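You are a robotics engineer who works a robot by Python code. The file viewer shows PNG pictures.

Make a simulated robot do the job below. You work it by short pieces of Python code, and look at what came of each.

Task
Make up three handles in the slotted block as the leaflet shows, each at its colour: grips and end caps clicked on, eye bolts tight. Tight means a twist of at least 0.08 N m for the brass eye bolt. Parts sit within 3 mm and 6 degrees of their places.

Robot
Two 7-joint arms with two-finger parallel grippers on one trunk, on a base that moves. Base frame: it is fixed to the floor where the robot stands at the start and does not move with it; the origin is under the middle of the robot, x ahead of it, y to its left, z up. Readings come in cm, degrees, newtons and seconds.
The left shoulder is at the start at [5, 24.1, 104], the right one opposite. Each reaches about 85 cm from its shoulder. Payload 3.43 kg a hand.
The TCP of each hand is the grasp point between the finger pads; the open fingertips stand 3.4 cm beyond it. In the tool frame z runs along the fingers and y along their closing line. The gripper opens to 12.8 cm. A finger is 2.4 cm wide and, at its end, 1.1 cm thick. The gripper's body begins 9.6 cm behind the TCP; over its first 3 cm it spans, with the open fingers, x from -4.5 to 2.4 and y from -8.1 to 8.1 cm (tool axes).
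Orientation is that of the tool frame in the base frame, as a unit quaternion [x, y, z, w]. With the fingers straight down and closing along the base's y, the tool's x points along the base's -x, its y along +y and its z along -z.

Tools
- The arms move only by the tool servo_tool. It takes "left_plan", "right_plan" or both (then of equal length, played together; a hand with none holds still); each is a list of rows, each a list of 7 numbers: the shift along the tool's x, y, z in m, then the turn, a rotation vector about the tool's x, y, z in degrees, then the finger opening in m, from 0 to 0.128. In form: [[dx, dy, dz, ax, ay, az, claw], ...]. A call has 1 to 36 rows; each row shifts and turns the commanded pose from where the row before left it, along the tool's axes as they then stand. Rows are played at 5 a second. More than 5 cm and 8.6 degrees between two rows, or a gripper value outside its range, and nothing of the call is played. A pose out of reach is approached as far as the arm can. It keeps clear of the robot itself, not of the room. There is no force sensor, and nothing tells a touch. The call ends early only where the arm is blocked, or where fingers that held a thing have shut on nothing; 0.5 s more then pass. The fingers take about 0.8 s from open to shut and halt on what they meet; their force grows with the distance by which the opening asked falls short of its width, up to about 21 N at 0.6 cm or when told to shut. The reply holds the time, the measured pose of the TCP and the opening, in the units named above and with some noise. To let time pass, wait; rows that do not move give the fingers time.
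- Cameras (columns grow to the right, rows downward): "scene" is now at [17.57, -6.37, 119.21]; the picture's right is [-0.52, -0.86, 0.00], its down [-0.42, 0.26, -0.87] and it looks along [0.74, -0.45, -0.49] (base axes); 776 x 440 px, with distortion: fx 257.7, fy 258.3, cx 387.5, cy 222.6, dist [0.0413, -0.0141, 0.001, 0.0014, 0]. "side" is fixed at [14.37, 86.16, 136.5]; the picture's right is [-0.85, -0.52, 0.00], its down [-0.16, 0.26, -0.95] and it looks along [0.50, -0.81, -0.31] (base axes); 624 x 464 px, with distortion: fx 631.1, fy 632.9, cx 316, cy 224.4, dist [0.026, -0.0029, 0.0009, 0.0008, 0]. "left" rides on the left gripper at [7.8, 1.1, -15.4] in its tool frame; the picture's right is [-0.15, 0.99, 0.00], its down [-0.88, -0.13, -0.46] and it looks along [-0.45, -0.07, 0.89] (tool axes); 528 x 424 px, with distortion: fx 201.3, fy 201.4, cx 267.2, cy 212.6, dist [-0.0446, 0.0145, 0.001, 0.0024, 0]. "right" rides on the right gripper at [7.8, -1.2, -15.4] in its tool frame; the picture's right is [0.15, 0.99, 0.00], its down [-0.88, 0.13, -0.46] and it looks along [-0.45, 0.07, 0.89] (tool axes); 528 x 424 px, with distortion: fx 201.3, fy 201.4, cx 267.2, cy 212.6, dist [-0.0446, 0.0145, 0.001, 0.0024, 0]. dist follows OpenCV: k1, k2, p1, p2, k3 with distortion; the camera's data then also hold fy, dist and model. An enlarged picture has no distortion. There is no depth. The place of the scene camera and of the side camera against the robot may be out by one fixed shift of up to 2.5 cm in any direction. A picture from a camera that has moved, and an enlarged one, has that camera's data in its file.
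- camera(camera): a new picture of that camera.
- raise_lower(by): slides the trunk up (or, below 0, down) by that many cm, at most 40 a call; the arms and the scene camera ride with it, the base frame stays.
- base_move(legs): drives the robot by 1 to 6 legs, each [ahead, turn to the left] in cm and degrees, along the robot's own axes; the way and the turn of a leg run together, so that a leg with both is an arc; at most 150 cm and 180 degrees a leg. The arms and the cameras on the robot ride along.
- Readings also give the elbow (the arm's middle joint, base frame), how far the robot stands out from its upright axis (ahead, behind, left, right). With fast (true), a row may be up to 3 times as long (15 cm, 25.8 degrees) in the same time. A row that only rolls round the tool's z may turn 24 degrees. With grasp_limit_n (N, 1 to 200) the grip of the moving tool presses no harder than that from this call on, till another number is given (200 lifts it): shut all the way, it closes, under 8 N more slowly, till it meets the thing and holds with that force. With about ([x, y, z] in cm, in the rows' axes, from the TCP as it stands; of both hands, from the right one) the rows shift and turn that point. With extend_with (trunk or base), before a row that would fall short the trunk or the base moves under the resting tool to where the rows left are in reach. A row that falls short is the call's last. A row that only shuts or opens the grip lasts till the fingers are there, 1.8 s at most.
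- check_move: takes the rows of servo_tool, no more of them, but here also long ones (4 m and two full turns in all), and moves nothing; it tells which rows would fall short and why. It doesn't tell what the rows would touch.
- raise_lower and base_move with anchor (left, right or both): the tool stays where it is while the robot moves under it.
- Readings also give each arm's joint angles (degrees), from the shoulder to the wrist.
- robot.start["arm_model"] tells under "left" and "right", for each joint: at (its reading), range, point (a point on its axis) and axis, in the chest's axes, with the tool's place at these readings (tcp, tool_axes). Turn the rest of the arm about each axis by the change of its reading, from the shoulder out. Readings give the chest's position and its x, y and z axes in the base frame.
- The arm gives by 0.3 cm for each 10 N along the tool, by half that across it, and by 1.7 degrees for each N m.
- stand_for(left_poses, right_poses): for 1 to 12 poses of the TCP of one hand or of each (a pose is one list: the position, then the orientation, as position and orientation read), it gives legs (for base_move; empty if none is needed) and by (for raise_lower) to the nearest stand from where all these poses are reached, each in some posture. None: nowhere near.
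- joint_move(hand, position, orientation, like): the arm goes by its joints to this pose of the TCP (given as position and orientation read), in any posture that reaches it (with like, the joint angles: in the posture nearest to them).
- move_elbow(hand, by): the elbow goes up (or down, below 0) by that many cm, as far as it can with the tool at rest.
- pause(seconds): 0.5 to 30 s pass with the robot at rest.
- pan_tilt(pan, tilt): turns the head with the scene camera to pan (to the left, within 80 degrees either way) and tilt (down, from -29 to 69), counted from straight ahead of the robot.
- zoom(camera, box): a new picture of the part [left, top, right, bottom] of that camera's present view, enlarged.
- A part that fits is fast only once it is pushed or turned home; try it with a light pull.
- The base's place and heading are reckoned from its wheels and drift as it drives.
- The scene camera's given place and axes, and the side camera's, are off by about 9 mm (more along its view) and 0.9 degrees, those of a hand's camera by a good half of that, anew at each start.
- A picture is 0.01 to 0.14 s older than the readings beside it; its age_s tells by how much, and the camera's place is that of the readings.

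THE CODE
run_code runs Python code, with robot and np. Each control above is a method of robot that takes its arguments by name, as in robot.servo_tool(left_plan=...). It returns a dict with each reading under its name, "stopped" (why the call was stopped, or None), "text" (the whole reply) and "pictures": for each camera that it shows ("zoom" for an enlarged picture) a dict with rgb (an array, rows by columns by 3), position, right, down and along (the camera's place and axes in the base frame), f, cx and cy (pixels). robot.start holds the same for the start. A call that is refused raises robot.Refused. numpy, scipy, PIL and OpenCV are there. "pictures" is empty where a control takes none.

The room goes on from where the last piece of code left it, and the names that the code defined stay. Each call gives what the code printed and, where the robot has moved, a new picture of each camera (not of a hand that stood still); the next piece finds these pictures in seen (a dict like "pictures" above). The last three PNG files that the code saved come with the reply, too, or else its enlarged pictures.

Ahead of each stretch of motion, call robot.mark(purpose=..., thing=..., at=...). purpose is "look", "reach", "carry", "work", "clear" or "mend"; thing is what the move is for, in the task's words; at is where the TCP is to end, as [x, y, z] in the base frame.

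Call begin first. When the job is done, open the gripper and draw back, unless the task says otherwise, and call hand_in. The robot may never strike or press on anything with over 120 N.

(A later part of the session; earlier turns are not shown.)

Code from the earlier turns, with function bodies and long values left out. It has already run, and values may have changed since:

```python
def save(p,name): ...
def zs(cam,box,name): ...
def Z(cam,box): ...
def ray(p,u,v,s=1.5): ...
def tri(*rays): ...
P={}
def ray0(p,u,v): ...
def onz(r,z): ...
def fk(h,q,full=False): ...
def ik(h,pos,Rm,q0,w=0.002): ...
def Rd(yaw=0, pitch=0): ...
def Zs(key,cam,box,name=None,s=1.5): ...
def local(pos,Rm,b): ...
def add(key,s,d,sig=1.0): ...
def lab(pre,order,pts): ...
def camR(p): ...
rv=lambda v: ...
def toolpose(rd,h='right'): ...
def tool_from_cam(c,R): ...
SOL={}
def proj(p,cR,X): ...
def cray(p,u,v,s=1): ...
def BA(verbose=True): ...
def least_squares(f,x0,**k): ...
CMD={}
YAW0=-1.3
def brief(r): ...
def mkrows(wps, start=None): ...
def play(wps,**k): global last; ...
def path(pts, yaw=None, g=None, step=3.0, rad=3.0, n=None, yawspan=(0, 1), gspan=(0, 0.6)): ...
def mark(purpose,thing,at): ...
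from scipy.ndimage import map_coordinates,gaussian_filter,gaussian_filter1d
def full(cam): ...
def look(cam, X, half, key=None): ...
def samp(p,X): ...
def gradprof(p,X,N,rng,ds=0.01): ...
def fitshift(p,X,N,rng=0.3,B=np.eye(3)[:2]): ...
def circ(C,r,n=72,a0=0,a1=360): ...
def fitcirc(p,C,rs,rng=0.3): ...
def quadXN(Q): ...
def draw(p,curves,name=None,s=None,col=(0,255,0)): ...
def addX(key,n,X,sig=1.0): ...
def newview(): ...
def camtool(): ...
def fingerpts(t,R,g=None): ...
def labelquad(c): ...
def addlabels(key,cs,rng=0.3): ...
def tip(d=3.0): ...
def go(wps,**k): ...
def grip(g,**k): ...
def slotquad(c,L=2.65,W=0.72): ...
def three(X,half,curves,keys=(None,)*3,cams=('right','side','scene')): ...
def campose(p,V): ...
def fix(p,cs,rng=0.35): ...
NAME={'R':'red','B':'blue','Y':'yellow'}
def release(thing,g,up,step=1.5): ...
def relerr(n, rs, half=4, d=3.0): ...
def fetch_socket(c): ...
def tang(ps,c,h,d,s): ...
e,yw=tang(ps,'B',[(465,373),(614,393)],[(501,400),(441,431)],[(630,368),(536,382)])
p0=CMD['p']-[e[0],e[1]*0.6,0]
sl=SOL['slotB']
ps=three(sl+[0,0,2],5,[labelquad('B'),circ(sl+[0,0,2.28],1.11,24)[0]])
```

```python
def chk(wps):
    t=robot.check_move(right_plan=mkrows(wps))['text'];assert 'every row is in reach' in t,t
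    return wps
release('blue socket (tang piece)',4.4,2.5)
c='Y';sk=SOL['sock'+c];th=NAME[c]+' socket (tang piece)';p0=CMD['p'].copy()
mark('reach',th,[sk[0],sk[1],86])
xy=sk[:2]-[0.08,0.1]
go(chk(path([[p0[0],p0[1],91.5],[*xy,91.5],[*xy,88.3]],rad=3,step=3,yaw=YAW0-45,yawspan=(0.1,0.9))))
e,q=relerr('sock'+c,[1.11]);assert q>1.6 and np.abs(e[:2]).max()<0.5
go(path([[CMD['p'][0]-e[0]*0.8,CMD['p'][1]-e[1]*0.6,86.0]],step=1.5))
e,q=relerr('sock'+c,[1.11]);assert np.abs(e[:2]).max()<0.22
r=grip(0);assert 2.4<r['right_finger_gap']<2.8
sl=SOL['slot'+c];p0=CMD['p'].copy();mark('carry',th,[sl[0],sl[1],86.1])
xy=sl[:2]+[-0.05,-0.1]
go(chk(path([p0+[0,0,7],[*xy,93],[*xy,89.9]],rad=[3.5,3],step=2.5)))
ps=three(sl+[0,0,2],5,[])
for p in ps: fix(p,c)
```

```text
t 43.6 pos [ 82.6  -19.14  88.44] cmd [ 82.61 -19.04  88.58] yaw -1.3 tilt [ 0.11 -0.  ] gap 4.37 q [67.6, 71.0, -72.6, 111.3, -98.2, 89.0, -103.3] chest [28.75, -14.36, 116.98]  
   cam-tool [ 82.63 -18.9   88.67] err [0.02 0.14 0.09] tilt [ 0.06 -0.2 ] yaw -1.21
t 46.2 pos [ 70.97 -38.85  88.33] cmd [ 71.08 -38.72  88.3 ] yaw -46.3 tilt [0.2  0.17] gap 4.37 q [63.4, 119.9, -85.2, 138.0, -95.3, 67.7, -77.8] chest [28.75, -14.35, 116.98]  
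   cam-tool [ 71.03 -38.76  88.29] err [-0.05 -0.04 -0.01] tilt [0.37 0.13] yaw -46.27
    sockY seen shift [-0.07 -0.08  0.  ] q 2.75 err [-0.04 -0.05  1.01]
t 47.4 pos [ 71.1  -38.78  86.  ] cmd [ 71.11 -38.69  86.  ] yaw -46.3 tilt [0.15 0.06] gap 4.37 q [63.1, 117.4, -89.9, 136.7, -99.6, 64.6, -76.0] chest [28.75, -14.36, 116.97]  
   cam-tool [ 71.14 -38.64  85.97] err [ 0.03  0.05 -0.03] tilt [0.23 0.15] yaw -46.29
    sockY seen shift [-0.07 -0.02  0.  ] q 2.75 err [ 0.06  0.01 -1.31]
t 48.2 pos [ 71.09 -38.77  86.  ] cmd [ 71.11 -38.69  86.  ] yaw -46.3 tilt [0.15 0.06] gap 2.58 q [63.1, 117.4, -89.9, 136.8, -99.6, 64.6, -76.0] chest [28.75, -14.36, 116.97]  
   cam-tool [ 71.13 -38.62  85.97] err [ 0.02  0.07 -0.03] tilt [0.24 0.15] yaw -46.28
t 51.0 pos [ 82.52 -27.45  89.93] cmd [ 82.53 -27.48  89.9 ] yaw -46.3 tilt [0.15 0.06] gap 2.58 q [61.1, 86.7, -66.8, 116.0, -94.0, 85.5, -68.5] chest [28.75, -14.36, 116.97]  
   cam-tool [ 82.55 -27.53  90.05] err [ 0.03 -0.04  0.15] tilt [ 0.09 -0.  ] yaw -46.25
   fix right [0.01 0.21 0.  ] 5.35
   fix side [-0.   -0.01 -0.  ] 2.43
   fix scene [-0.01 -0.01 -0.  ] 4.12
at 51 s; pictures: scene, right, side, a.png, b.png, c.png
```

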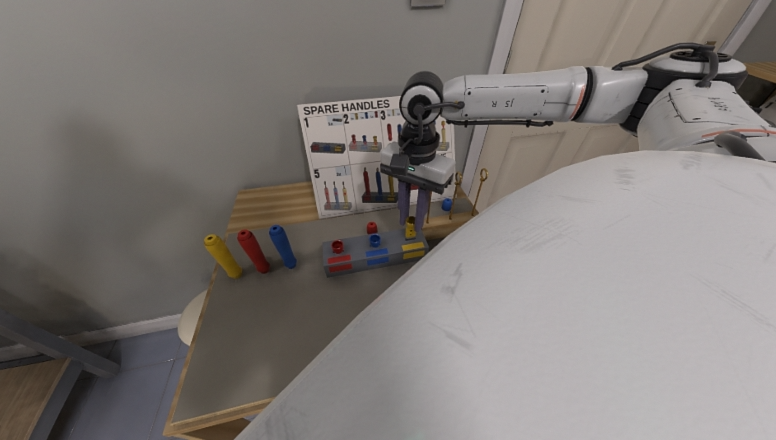

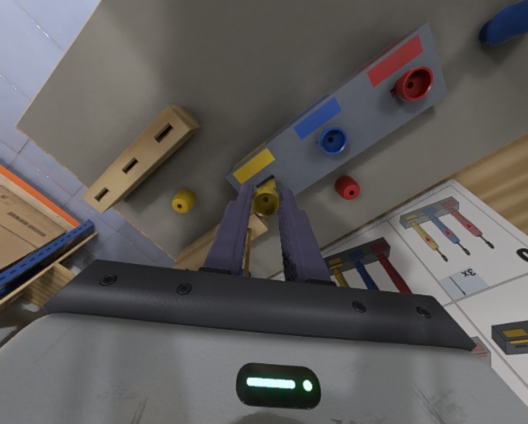

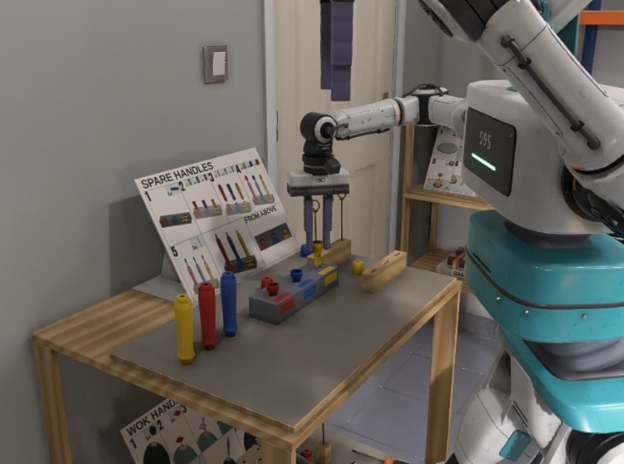

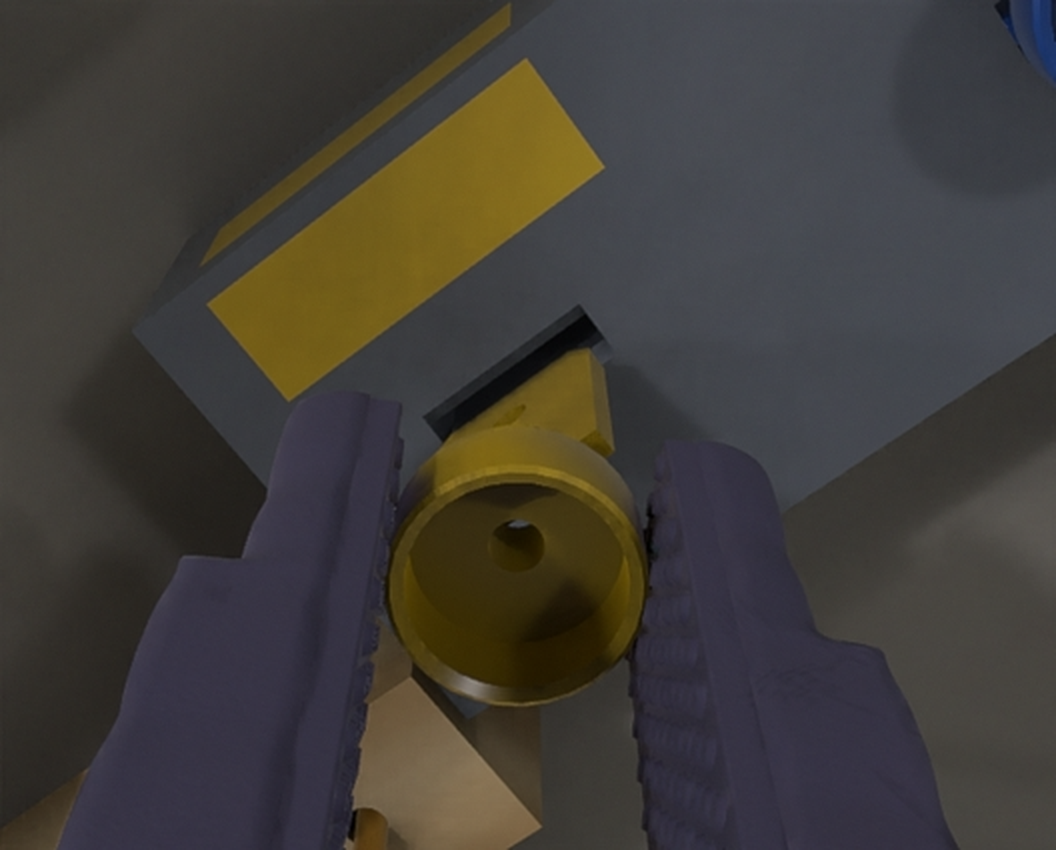

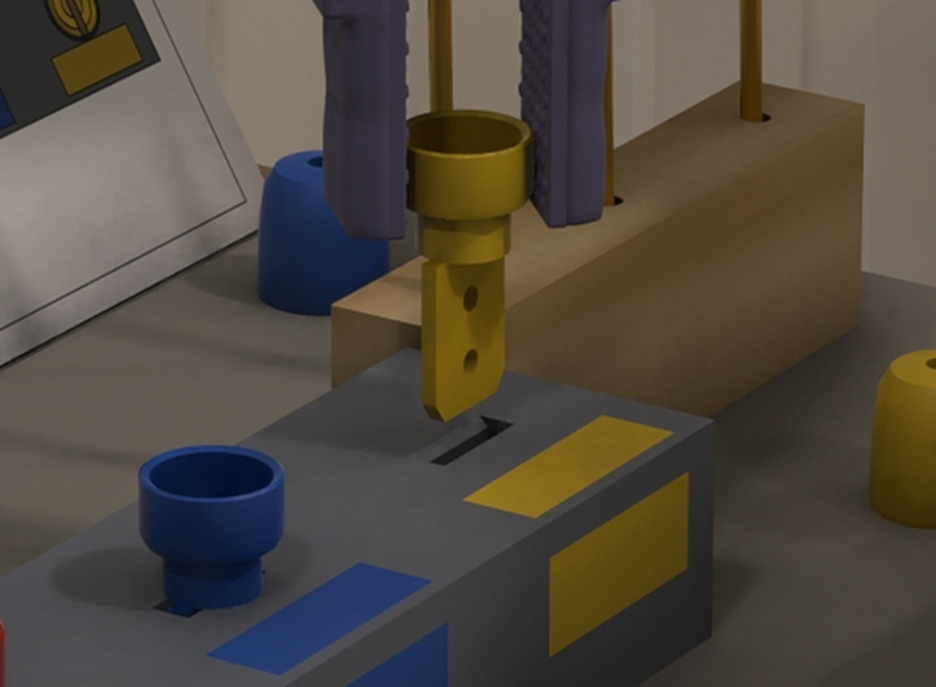

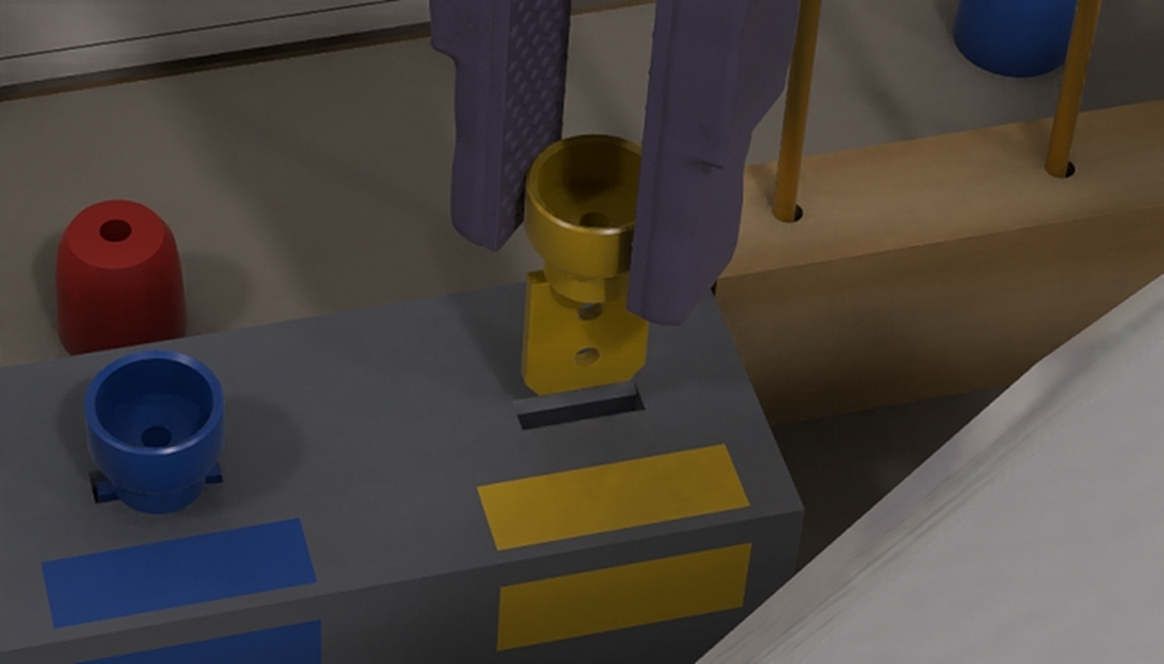

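```python
e,yw=tang(ps,'Y',[(452,433),(570,351)],[(497,389),(443,422)],[(630,380),(540,394)])
assert np.abs(e[:2]).max()<0.25 and abs(yw-YAW0)<3
p0=CMD['p']-[e[0]*0.8,e[1]*0.7,0]
go(path([p0-[0,0,0.4],[p0[0],p0[1],86.0]],step=0.8,rad=0.3,yaw=CMD['yaw']+(YAW0-yw),yawspan=(0,0.3)))
sl=SOL['slotY'];ps=three(sl+[0,0,2],5,[labelquad('Y'),circ(sl+[0,0,2.28],1.11,24)[0]])
p=look('side',SOL['gripY']-[0,0,6.4],8,'dGY');draw(p,[SOL['gripY']-[0,0,z] for z in np.arange(0,13,1)],'c.png')
```

```text
tang err [-0.01  0.01  0.75] yaw -1.974733978691869 [0.04 0.01 0.03 0.03 0.01 0.03]
t 52.6 pos [ 82.45 -27.38  86.03] cmd [ 82.54 -27.49  86.  ] yaw -45.9 tilt [0.15 0.06] gap 2.58 q [57.0, 85.6, -69.6, 114.6, -97.6, 79.6, -68.8] chest [28.76, -14.36, 116.97]  
   cam-tool [ 82.47 -27.39  85.93] err [-0.07  0.1  -0.07] tilt [0.03 0.07] yaw -45.73
at 53 s; pictures: scene, right, side, a.png, b.png, c.png
```

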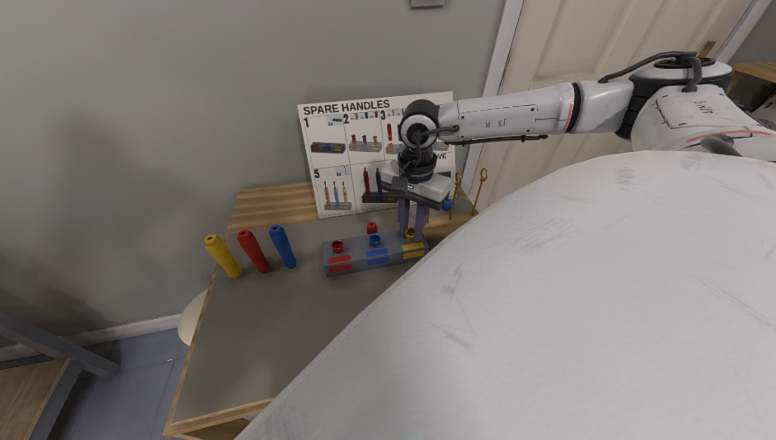

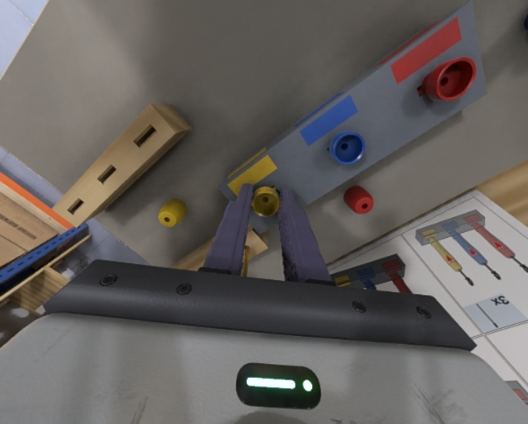

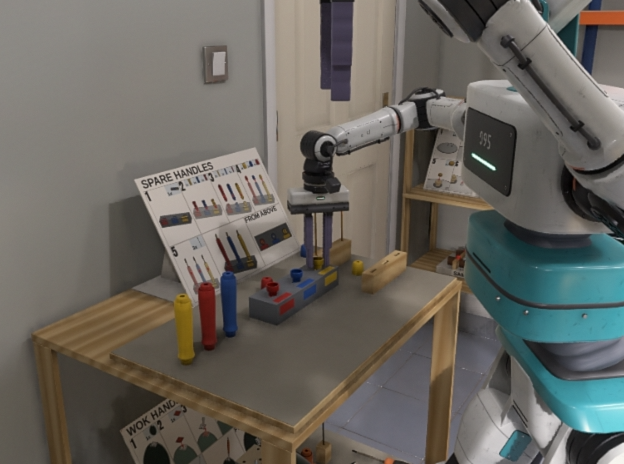

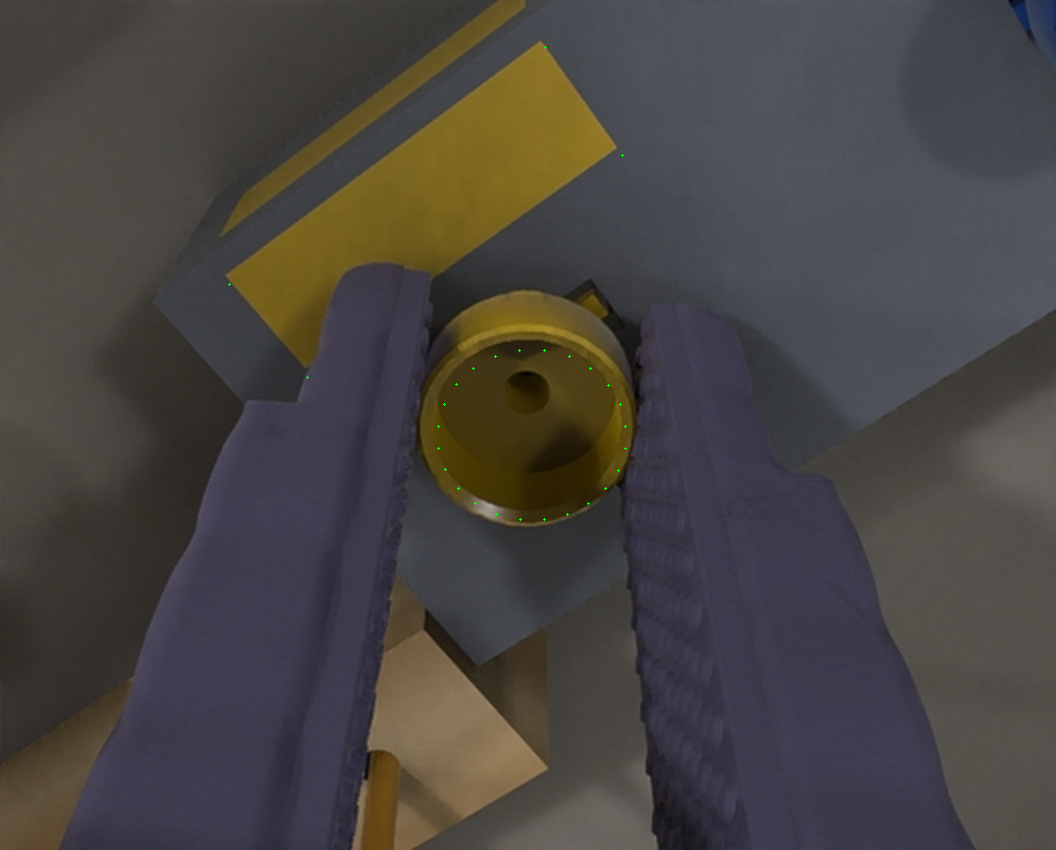

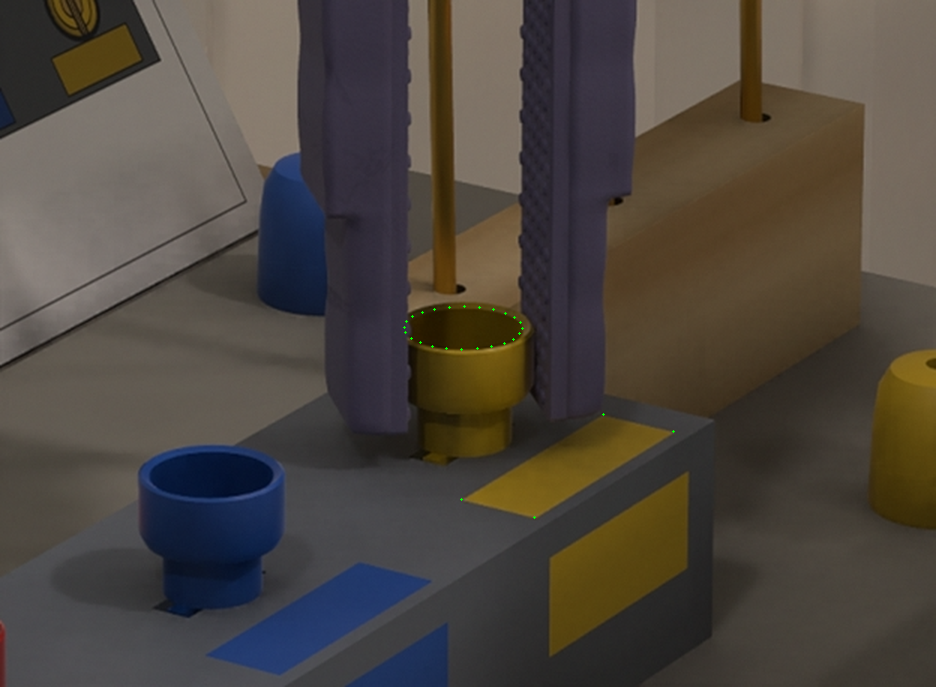

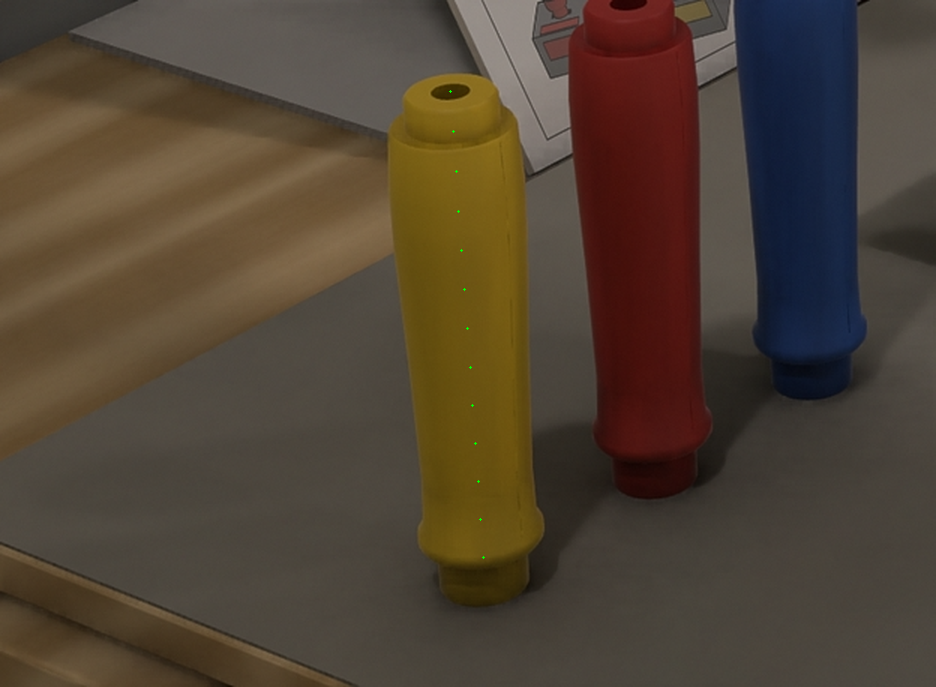

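```python
def chroma(I,c):
    I=I+6.0;s=I.sum(-1);r,g,b=I[...,0]/s,I[...,1]/s,I[...,2]/s
    return {'R':r-g,'B':b-r,'Y':(r+g)/2-b-np.abs(r-g-0.09)}[c]
def lin(I,c):
    r,g,b=I[...,0],I[...,1],I[...,2]
    return {'R':r-1.08*g,'B':b-0.88*r,'Y':g-1.08*b}[c]
def edges(p,X,c,rmax=2.2,rexp=None,tol=0.45):
    cc=campose(p,SOL)[0];v=X-cc;L=np.array([-v[1],v[0],0]);L/=np.linalg.norm(L)
    s=np.arange(-rmax,rmax,0.01);I=samp(p,X+s[:,None]*L);g=gaussian_filter1d(lin(I,c),2.5,order=1)
    ml=(s<0) if rexp is None else np.abs(s+rexp)<tol;mr=(s>0) if rexp is None else np.abs(s-rexp)<tol
    a=s[np.where(ml,g,-9).argmax()];b=s[np.where(mr,-g,-9).argmax()]
    return a,b,L
for h in np.arange(0.25,13,0.5):
    a,b,L=edges(P['dGY'],SOL['gripY']-[0,0,h],'Y');print(h,round((b-a)/2,2),round((a+b)/2,2),end=' | ')
print()
release('yellow socket (tang piece)',4.8,3.0)
c='Y';gp=SOL['grip'+c];p0=CMD['p'].copy();YG=YAW0-45
mark('reach','yellow grip',[gp[0],gp[1],gp[2]-1.0])
xy=gp[:2]-[0.02,0.08]
go(chk(path([[p0[0],p0[1],94],[84,-5,99],[*xy,99],[*xy,94.7]],rad=[4,8,3],step=3.2,yaw=YG,g=5.0)))
e,q=relerr('gripY',[0.44,1.02])
t,R=camtool();ps=three(gp,5,[circ(gp,0.44,12)[0]]+fingerpts(t,R))
```

```text
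0.25 1.06 0.0 | 0.75 1.4 0.01 | 1.25 1.46 0.01 | 1.75 1.49 0.0 | 2.25 1.52 0.01 | 2.75 1.51 0.01 | 3.25 1.5 0.01 | 3.75 1.5 0.01 | 4.25 1.48 0.02 | 4.75 1.46 0.01 | 5.25 1.43 0.01 | 5.75 1.41 0.01 | 6.25 1.39 0.02 | 6.75 1.37 0.02 | 7.25 1.35 0.02 | 7.75 1.33 0.02 | 8.25 1.31 0.01 | 8.75 1.3 0.02 | 9.25 1.28 0.02 | 9.75 1.27 0.02 | 10.25 1.28 0.02 | 10.75 1.3 0.02 | 11.25 1.45 0.02 | 11.75 1.29 0.01 | 12.25 1.02 0.02 | 12.75 0.99 0.02 | 
t 54.5 pos [ 82.48 -27.54  89.1 ] cmd [ 82.54 -27.49  89.  ] yaw -45.9 tilt [0.15 0.06] gap 4.79 q [59.4, 86.6, -66.8, 115.7, -94.8, 84.0, -69.1] chest [28.75, -14.35, 116.97]  
   cam-tool [ 82.51 -27.35  89.  ] err [-0.02  0.14  0.  ] tilt [0.1 0.1] yaw -45.81
t 58.4 pos [85.16 12.93 94.66] cmd [85.24 12.87 94.7 ] yaw -46.4 tilt [ 0.06 -0.15] gap 5.11 q [86.6, 8.0, -77.4, 43.3, -101.2, 95.9, -63.1] chest [28.74, -14.36, 117.03]  
   cam-tool [85.26 12.88 94.77] err [0.02 0.01 0.07] tilt [ 0.04 -0.04] yaw -46.34
    gripY seen shift [-0.05  0.02  0.  ] q 3.33 err [ 0.06 -0.09  1.44]
at 58 s; pictures: scene, right, side, a.png, b.png, c.png
```

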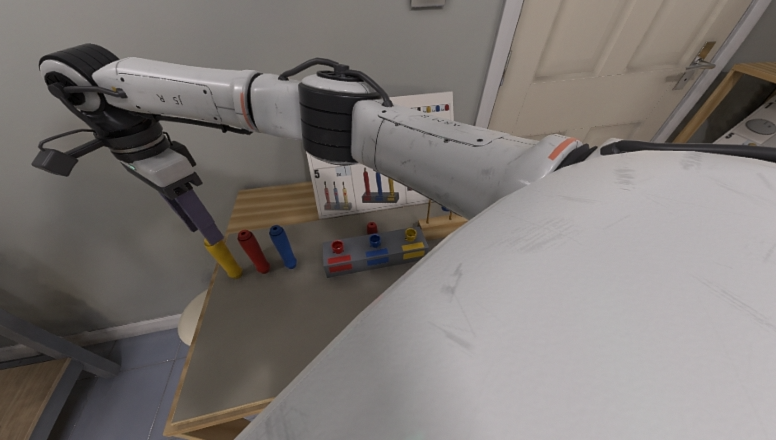

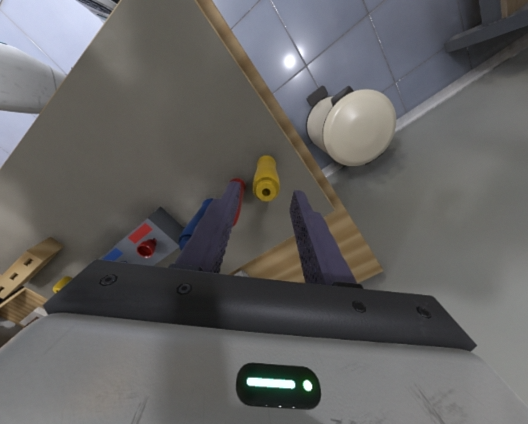

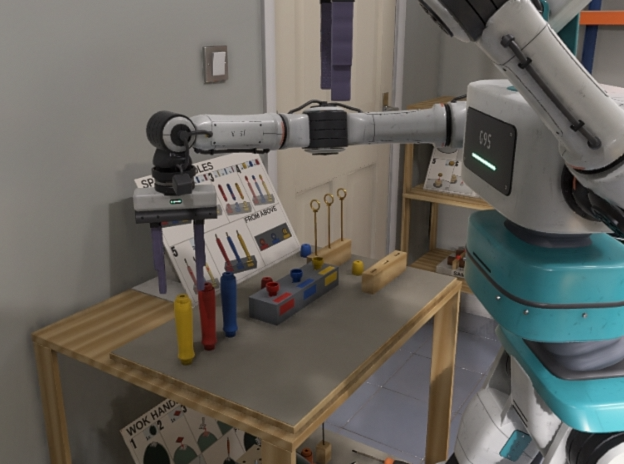

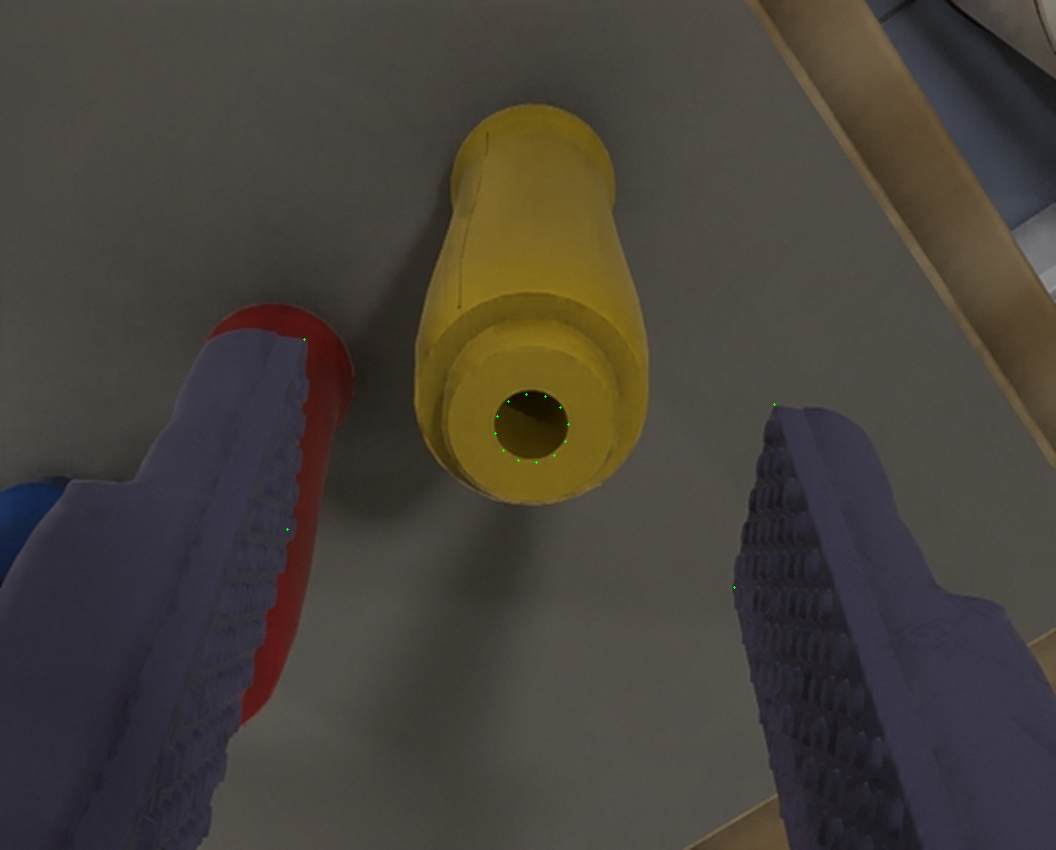

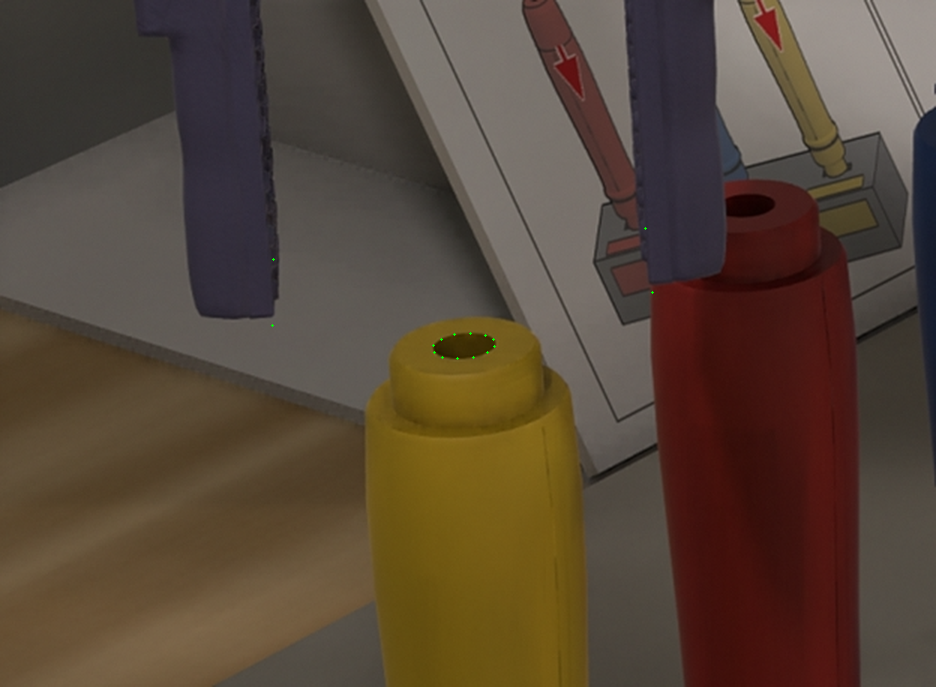

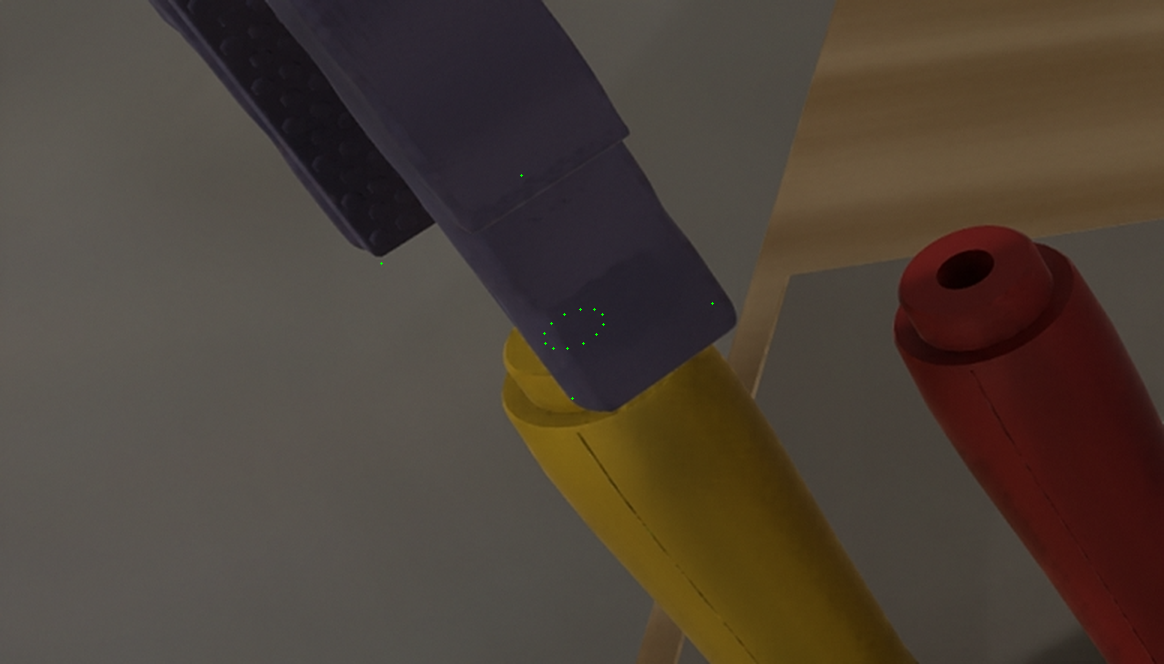

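```python
def lookfix(cam,X,half,cs='RBY'):
    p=look(cam,X,half)
    if cam!='side':
        q=look(cam,np.mean([labelquad(c) for c in cs],axis=(0,1)),3+2.8*len(cs));p['dc']=fix(q,cs)
    return p
def rim(c,cams=('side','scene','left')):
    C0=SOL['slot'+c]+[0,0,2.28];rs=[]
    for cam in cams:
        p=lookfix(cam,C0,4,c);C,q=fitcirc(p,C0,[1.11],0.4);o=campose(p,SOL)[0];rs.append((o,(C-o)/np.linalg.norm(C-o)))
    X,e=tri(*rs);print('rim',c,X,X-SOL['slot'+c],np.round(e,2));return X
RIM={c:rim(c) for c in 'RBY'}
go(path([[CMD['p'][0]-e[0],CMD['p'][1]-e[1],gp[2]-1.0]],step=1.8))
e,q=relerr('gripY',[0.44,1.02],d=1);assert np.abs(e[:2]).max()<0.2
r=grip(0);assert 2.7<r['right_finger_gap']<3.2
ZG=CMD['p'][2]
sl=RIM['Y'];p0=CMD['p'].copy();mark('carry','yellow grip',[sl[0],sl[1],95.0])
xy=sl[:2]+[-0.03,-0.1]
go(chk(path([p0+[0,0,4],[77.5,12,96],[77.5,-4,99],[*xy,99.5],[*xy,96.7]],rad=[2,3,6,2],step=3)))
ps=three(sl+[0,0,4],7,[circ(sl,1.11,24)[0]])
```

```text
fix scene [-0.   -0.01 -0.  ] 3.73
   fix left [-0.01  0.01 -0.  ] 2.95
rim R [ 83.01 -10.45  84.27] [ 0.04 -0.04  2.24] [0.01 0.01 0.01]
   fix scene [ 0.01 -0.01 -0.  ] 3.22
   fix left [-0.    0.01 -0.  ] 2.68
rim B [ 82.76 -18.94  84.27] [ 0.01 -0.03  2.23] [0.01 0.01 0.01]
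   fix scene [-0.01 -0.01 -0.  ] 3.93
   fix left [-0.01 -0.01 -0.  ] 3.3
rim Y [ 82.56 -27.4   84.27] [-0.02 -0.02  2.23] [0. 0. 0.]
t 59.7 pos [85.05 12.9  89.36] cmd [85.18 12.96 89.33] yaw -46.4 tilt [ 0.06 -0.15] gap 5.11 q [81.9, 7.6, -79.1, 42.4, -102.7, 90.7, -63.5] chest [28.75, -14.36, 117.03]  
   cam-tool [85.15 13.04 89.32] err [-0.03  0.08 -0.01] tilt [-0.01 -0.1 ] yaw -46.34
    gripY seen shift [-0.11  0.12  0.  ] q 3.18 err [ 0.   -0.03 -2.01]
t 60.7 pos [85.08 13.   89.48] cmd [85.18 12.96 89.33] yaw -46.4 tilt [ 0.06 -0.15] gap 2.88 q [82.0, 7.6, -79.1, 42.5, -102.7, 90.8, -63.5] chest [28.75, -14.36, 117.03]  
   cam-tool [85.26 12.98 89.45] err [0.08 0.03 0.12] tilt [ 0.01 -0.07] yaw -46.27
t 65.2 pos [ 82.48 -27.7   96.64] cmd [ 82.53 -27.5   96.7 ] yaw -46.3 tilt [-0.15 -0.06] gap 2.88 q [77.1, 86.9, -70.4, 115.9, -87.6, 96.5, -68.6] chest [28.75, -14.36, 117.0]  
   cam-tool [ 82.54 -27.45  96.77] err [0.01 0.05 0.07] tilt [-0.06 -0.01] yaw -46.18
at 65 s; pictures: scene, right, side, a.png, b.png, c.png
```

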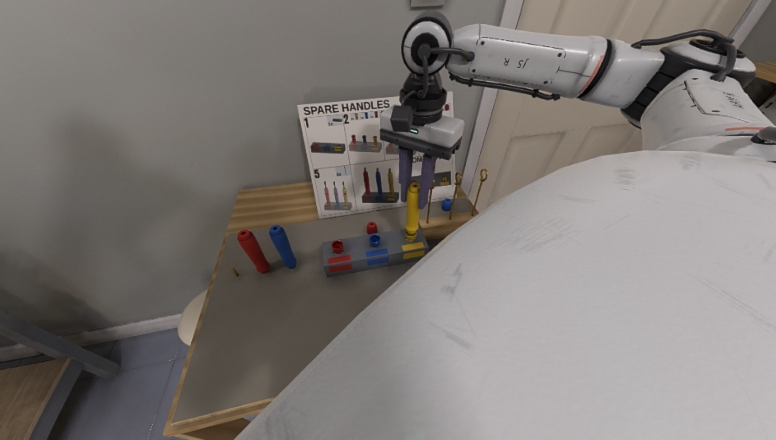

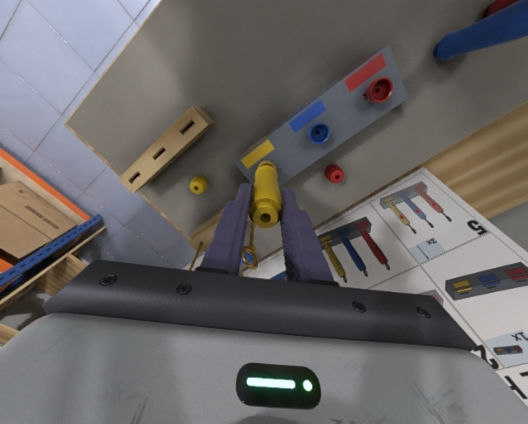

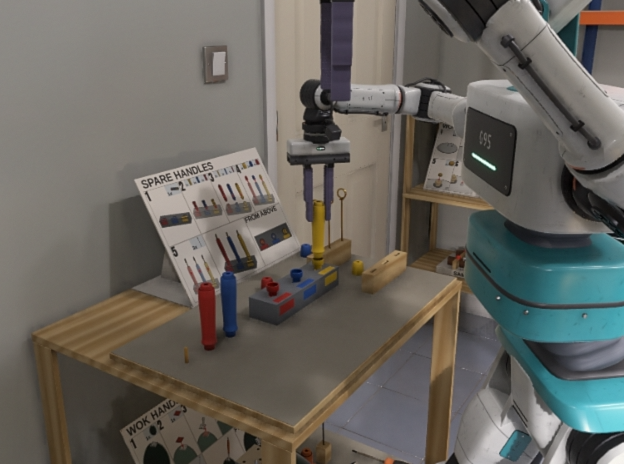

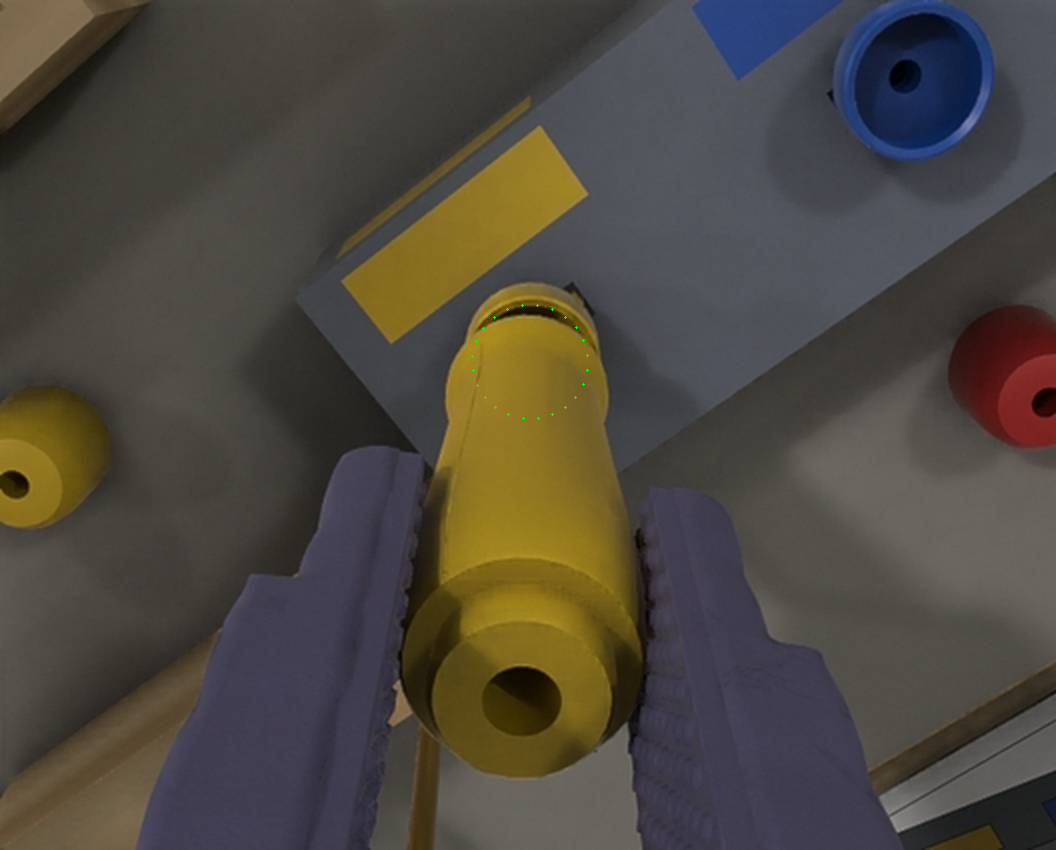

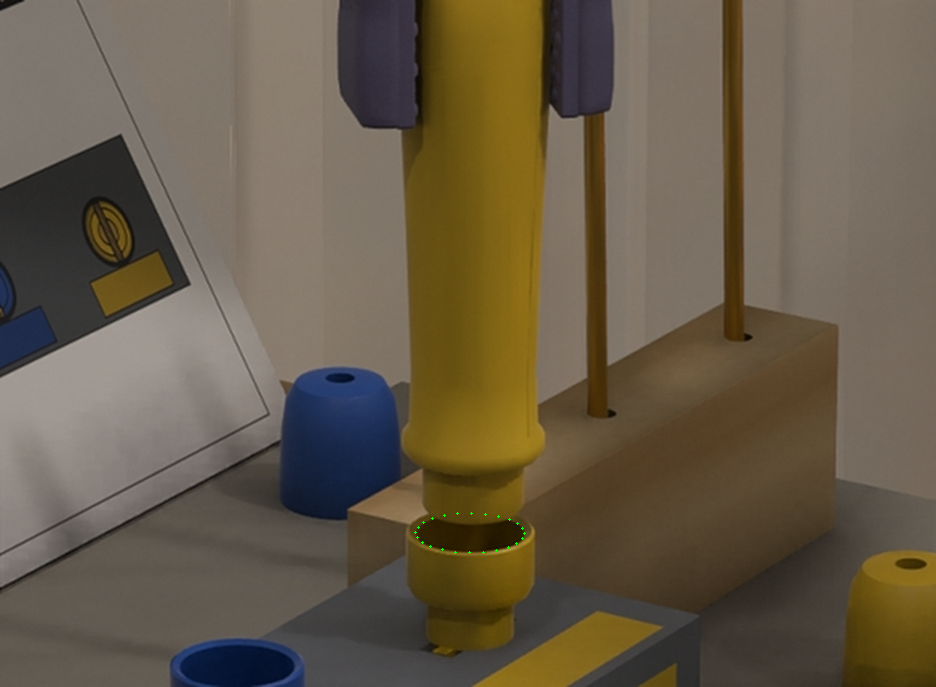

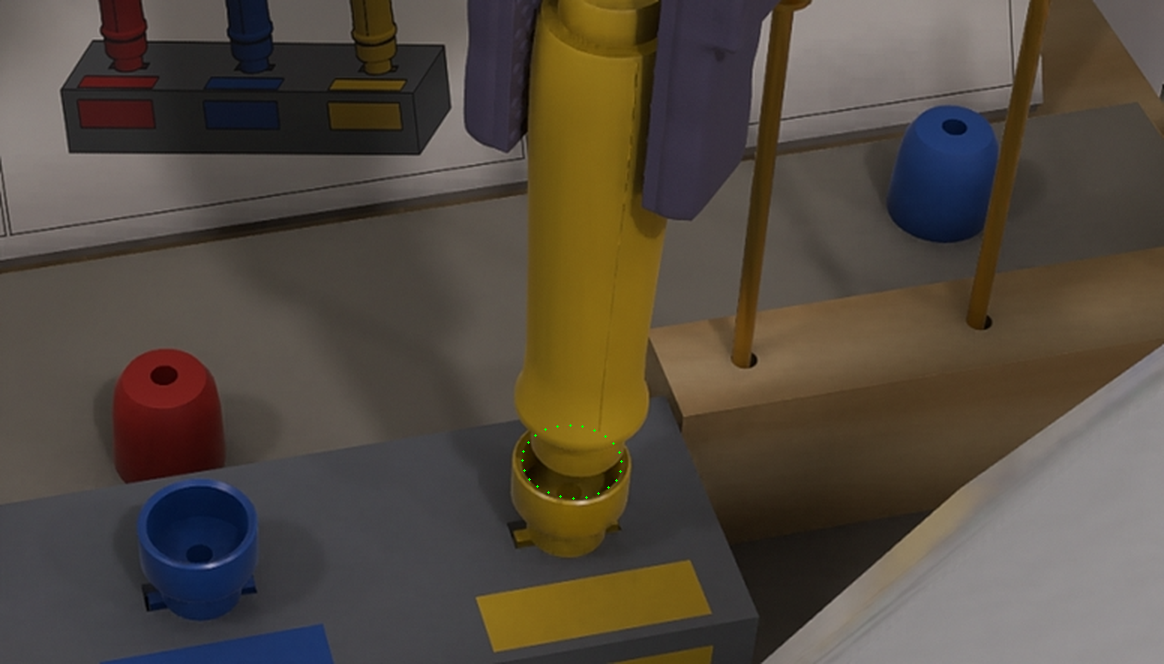

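```python
PH=np.array([4.75,5.75,6.75,7.75,8.75,9.75,10.25]);PR=np.array([1.46,1.41,1.37,1.33,1.30,1.27,1.28])
def axisfit(pics,c,xy,zr,zref,tol=0.5,verbose=False,tilt=True):
    # zr: list of (z,r). returns axis point at zref and tilt (deg, dx/dz, dy/dz)
    A=[];b=[]
    for p in pics:
        row=[]
        for z,r in zr:
            a1,b1,L=edges(p,np.array([*xy,z]),c,rmax=r+tol+0.2,rexp=r,tol=tol);ok=abs((b1-a1)/2-r)<0.07
            row.append('%.2f/%.2f%s'%((a1+b1)/2,(b1-a1)/2,'' if ok else 'x'))
            if ok: A.append([L[0],L[1],L[0]*(z-zref),L[1]*(z-zref)]);b.append((a1+b1)/2)
        if verbose: print('    ',p['cam'],' '.join(row))
    A=np.array(A)[:,:4 if tilt else 2];b=np.array(b);x=np.linalg.lstsq(A,b,rcond=None)[0];res=A@x-b
    print('   axis',np.array(xy)+x[:2],'tilt',np.degrees(x[2:]),'n',len(b),'rms %.3f'%res.std(),'cond %.0f'%np.linalg.cond(A))
    return np.array(xy)+x[:2],np.degrees(x[2:])
def gripaxis(c,ztop=None,verbose=True):
    ztop=CMD['p'][2]+1.0 if ztop is None else ztop
    pics=[lookfix(cam,np.array([*RIM[c][:2],ztop-8.5]),6,c) for cam in('side','scene','left')]
    xy,tl=axisfit(pics,c,RIM[c][:2],[(ztop-h,r) for h,r in zip(PH,PR)],ztop-12.75,verbose=verbose)
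    print('   bottom err',xy-RIM[c][:2]);return xy-RIM[c][:2],tl,pics
e,tl,pics=gripaxis('Y')
axisfit(pics,'Y',RIM['Y'][:2],[(83.3,1.3),(83.5,1.3),(83.7,1.3)],83.5,verbose=True,tilt=False)
draw(pics[2],[],'a.png');p=look('side',SOL['gripY']-[0,0,11],4);draw(p,[SOL['gripY']-[0,0,z] for z in np.arange(8.76,13,1)],'b.png')
```

```text
fix scene [-0.01 -0.01 -0.  ] 4.14
   fix left [-0.   -0.01 -0.  ] 3.35
     side -0.28/1.24x -0.07/1.41 -0.06/1.37 -0.07/1.33 -0.06/1.30 -0.05/1.27 0.16/1.50x
     scene 0.19/1.16x 0.16/1.15x -0.11/1.38 -0.11/1.34 -0.11/1.31 -0.10/1.28 -0.10/1.29
     left -0.03/1.21x 0.04/1.29x -0.08/1.37 -0.08/1.34 -0.08/1.30 -0.08/1.27 -0.08/1.28
   axis [ 82.56 -27.51] tilt [-0.03 -0.06] n 15 rms 0.002 cond 57
   bottom err [ 0.   -0.11]
     side 0.01/1.31 0.01/1.31 0.01/1.32
     scene 0.00/1.30 -0.01/1.30 -0.02/1.29
     left -0.01/1.30 -0.03/1.28 -0.01/1.30
   axis [ 82.56 -27.42] tilt [] n 9 rms 0.012 cond 4
at 65 s; pictures: a.png, b.png
```

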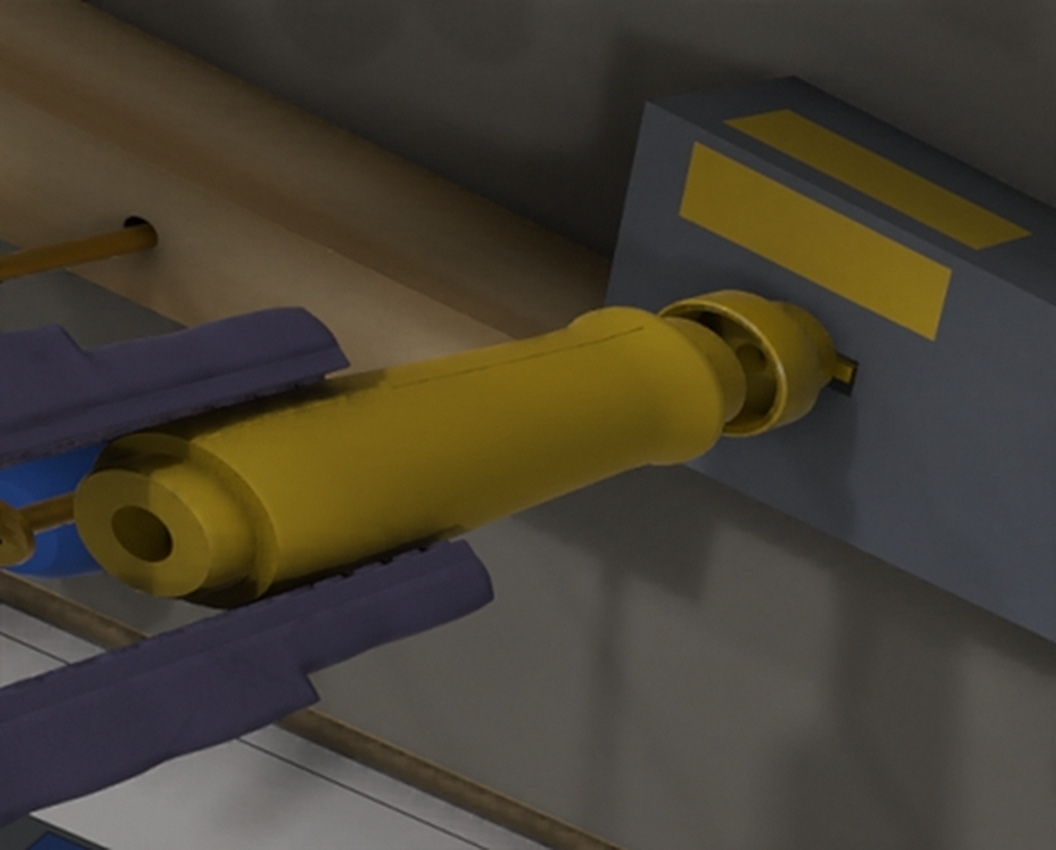

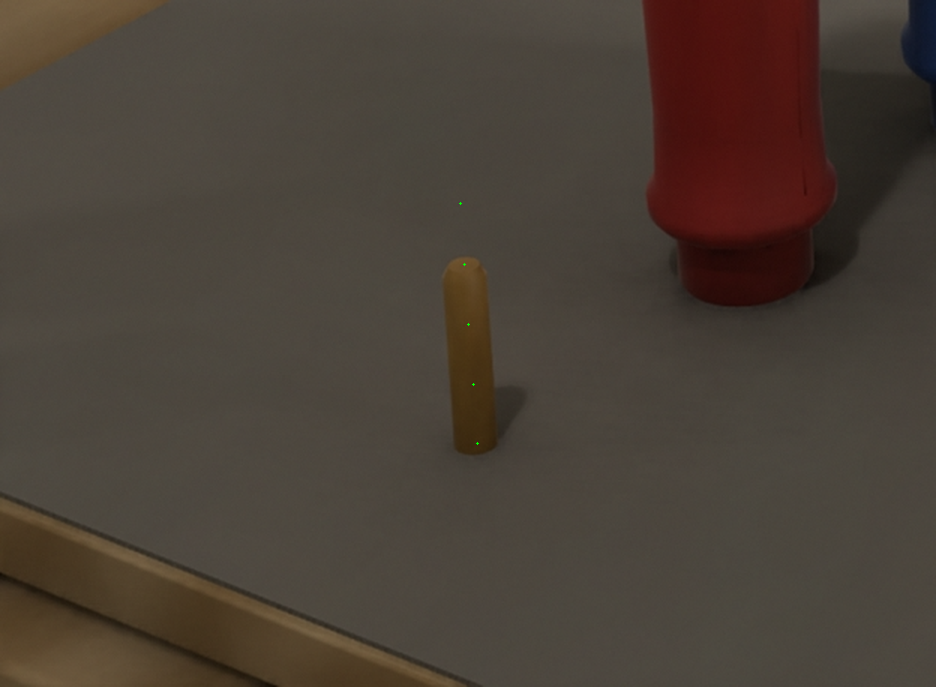

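```python
def holetop(c,z0,rs,cams=('side','scene','left'),xy=None,rng=0.9):
    C0=np.array([*(RIM[c][:2] if xy is None else xy),z0]);out=[]
    for cam in cams:
        p=lookfix(cam,C0,4,c);o=campose(p,SOL)[0];v=C0-o;L=np.array([-v[1],v[0],0]);L/=np.linalg.norm(L)
        XN=[circ(C0,r) for r in rs];X=np.vstack([x for x,n in XN]);N=np.vstack([n for x,n in XN])
        best=None
        for dz in np.arange(-rng,rng+.01,0.15):
            d,q=fitshift(p,X+[0,0,dz],N,0.3);s,G=gradprof(p,X+[0,0,dz]+d,N,0.05);sc=np.sqrt(G[:,len(s)//2]).mean()
            if best is None or sc>best[0]: best=(sc,C0+[0,0,dz]+d)
        C=best[1];out.append((o,(C-o)/np.linalg.norm(C-o)))
    X,e=tri(*out);print('   top',c,X,np.round(e,2));return X
T0=holetop('Y',97.7,[0.44],rng=0.3)
p0=CMD['p']+[0,0.09,0]
go(path([p0-[0,0,0.3],[p0[0],p0[1],95.0]],step=0.4,rad=0.2))
T1=holetop('Y',96.2,[0.44],rng=0.6)
ps=three(RIM['Y']+[0,0,1],4,[],cams=('left','side','scene'))
```

```text
fix scene [-0.01 -0.01 -0.  ] 4.15
   fix left [-0.   -0.01 -0.  ] 3.35
   top Y [ 82.56 -27.54  97.56] [0.01 0.02 0.02]
t 66.6 pos [ 82.53 -27.42  95.2 ] cmd [ 82.53 -27.41  95.  ] yaw -46.3 tilt [-0.15 -0.06] gap 2.88 q [75.3, 86.9, -71.5, 116.0, -89.0, 94.0, -68.6] chest [28.72, -14.35, 117.01]  
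   cam-tool [ 82.49 -27.34  95.07] err [-0.03  0.07  0.07] tilt [-0.01 -0.09] yaw -46.18
   fix scene [-0.02 -0.01 -0.  ] 4.2
   fix left [-0.01 -0.02 -0.  ] 3.35
   top Y [ 82.63 -27.41  96.08] [0.01 0.02 0.02]
at 67 s; pictures: scene, right, side, a.png, b.png, c.png
```

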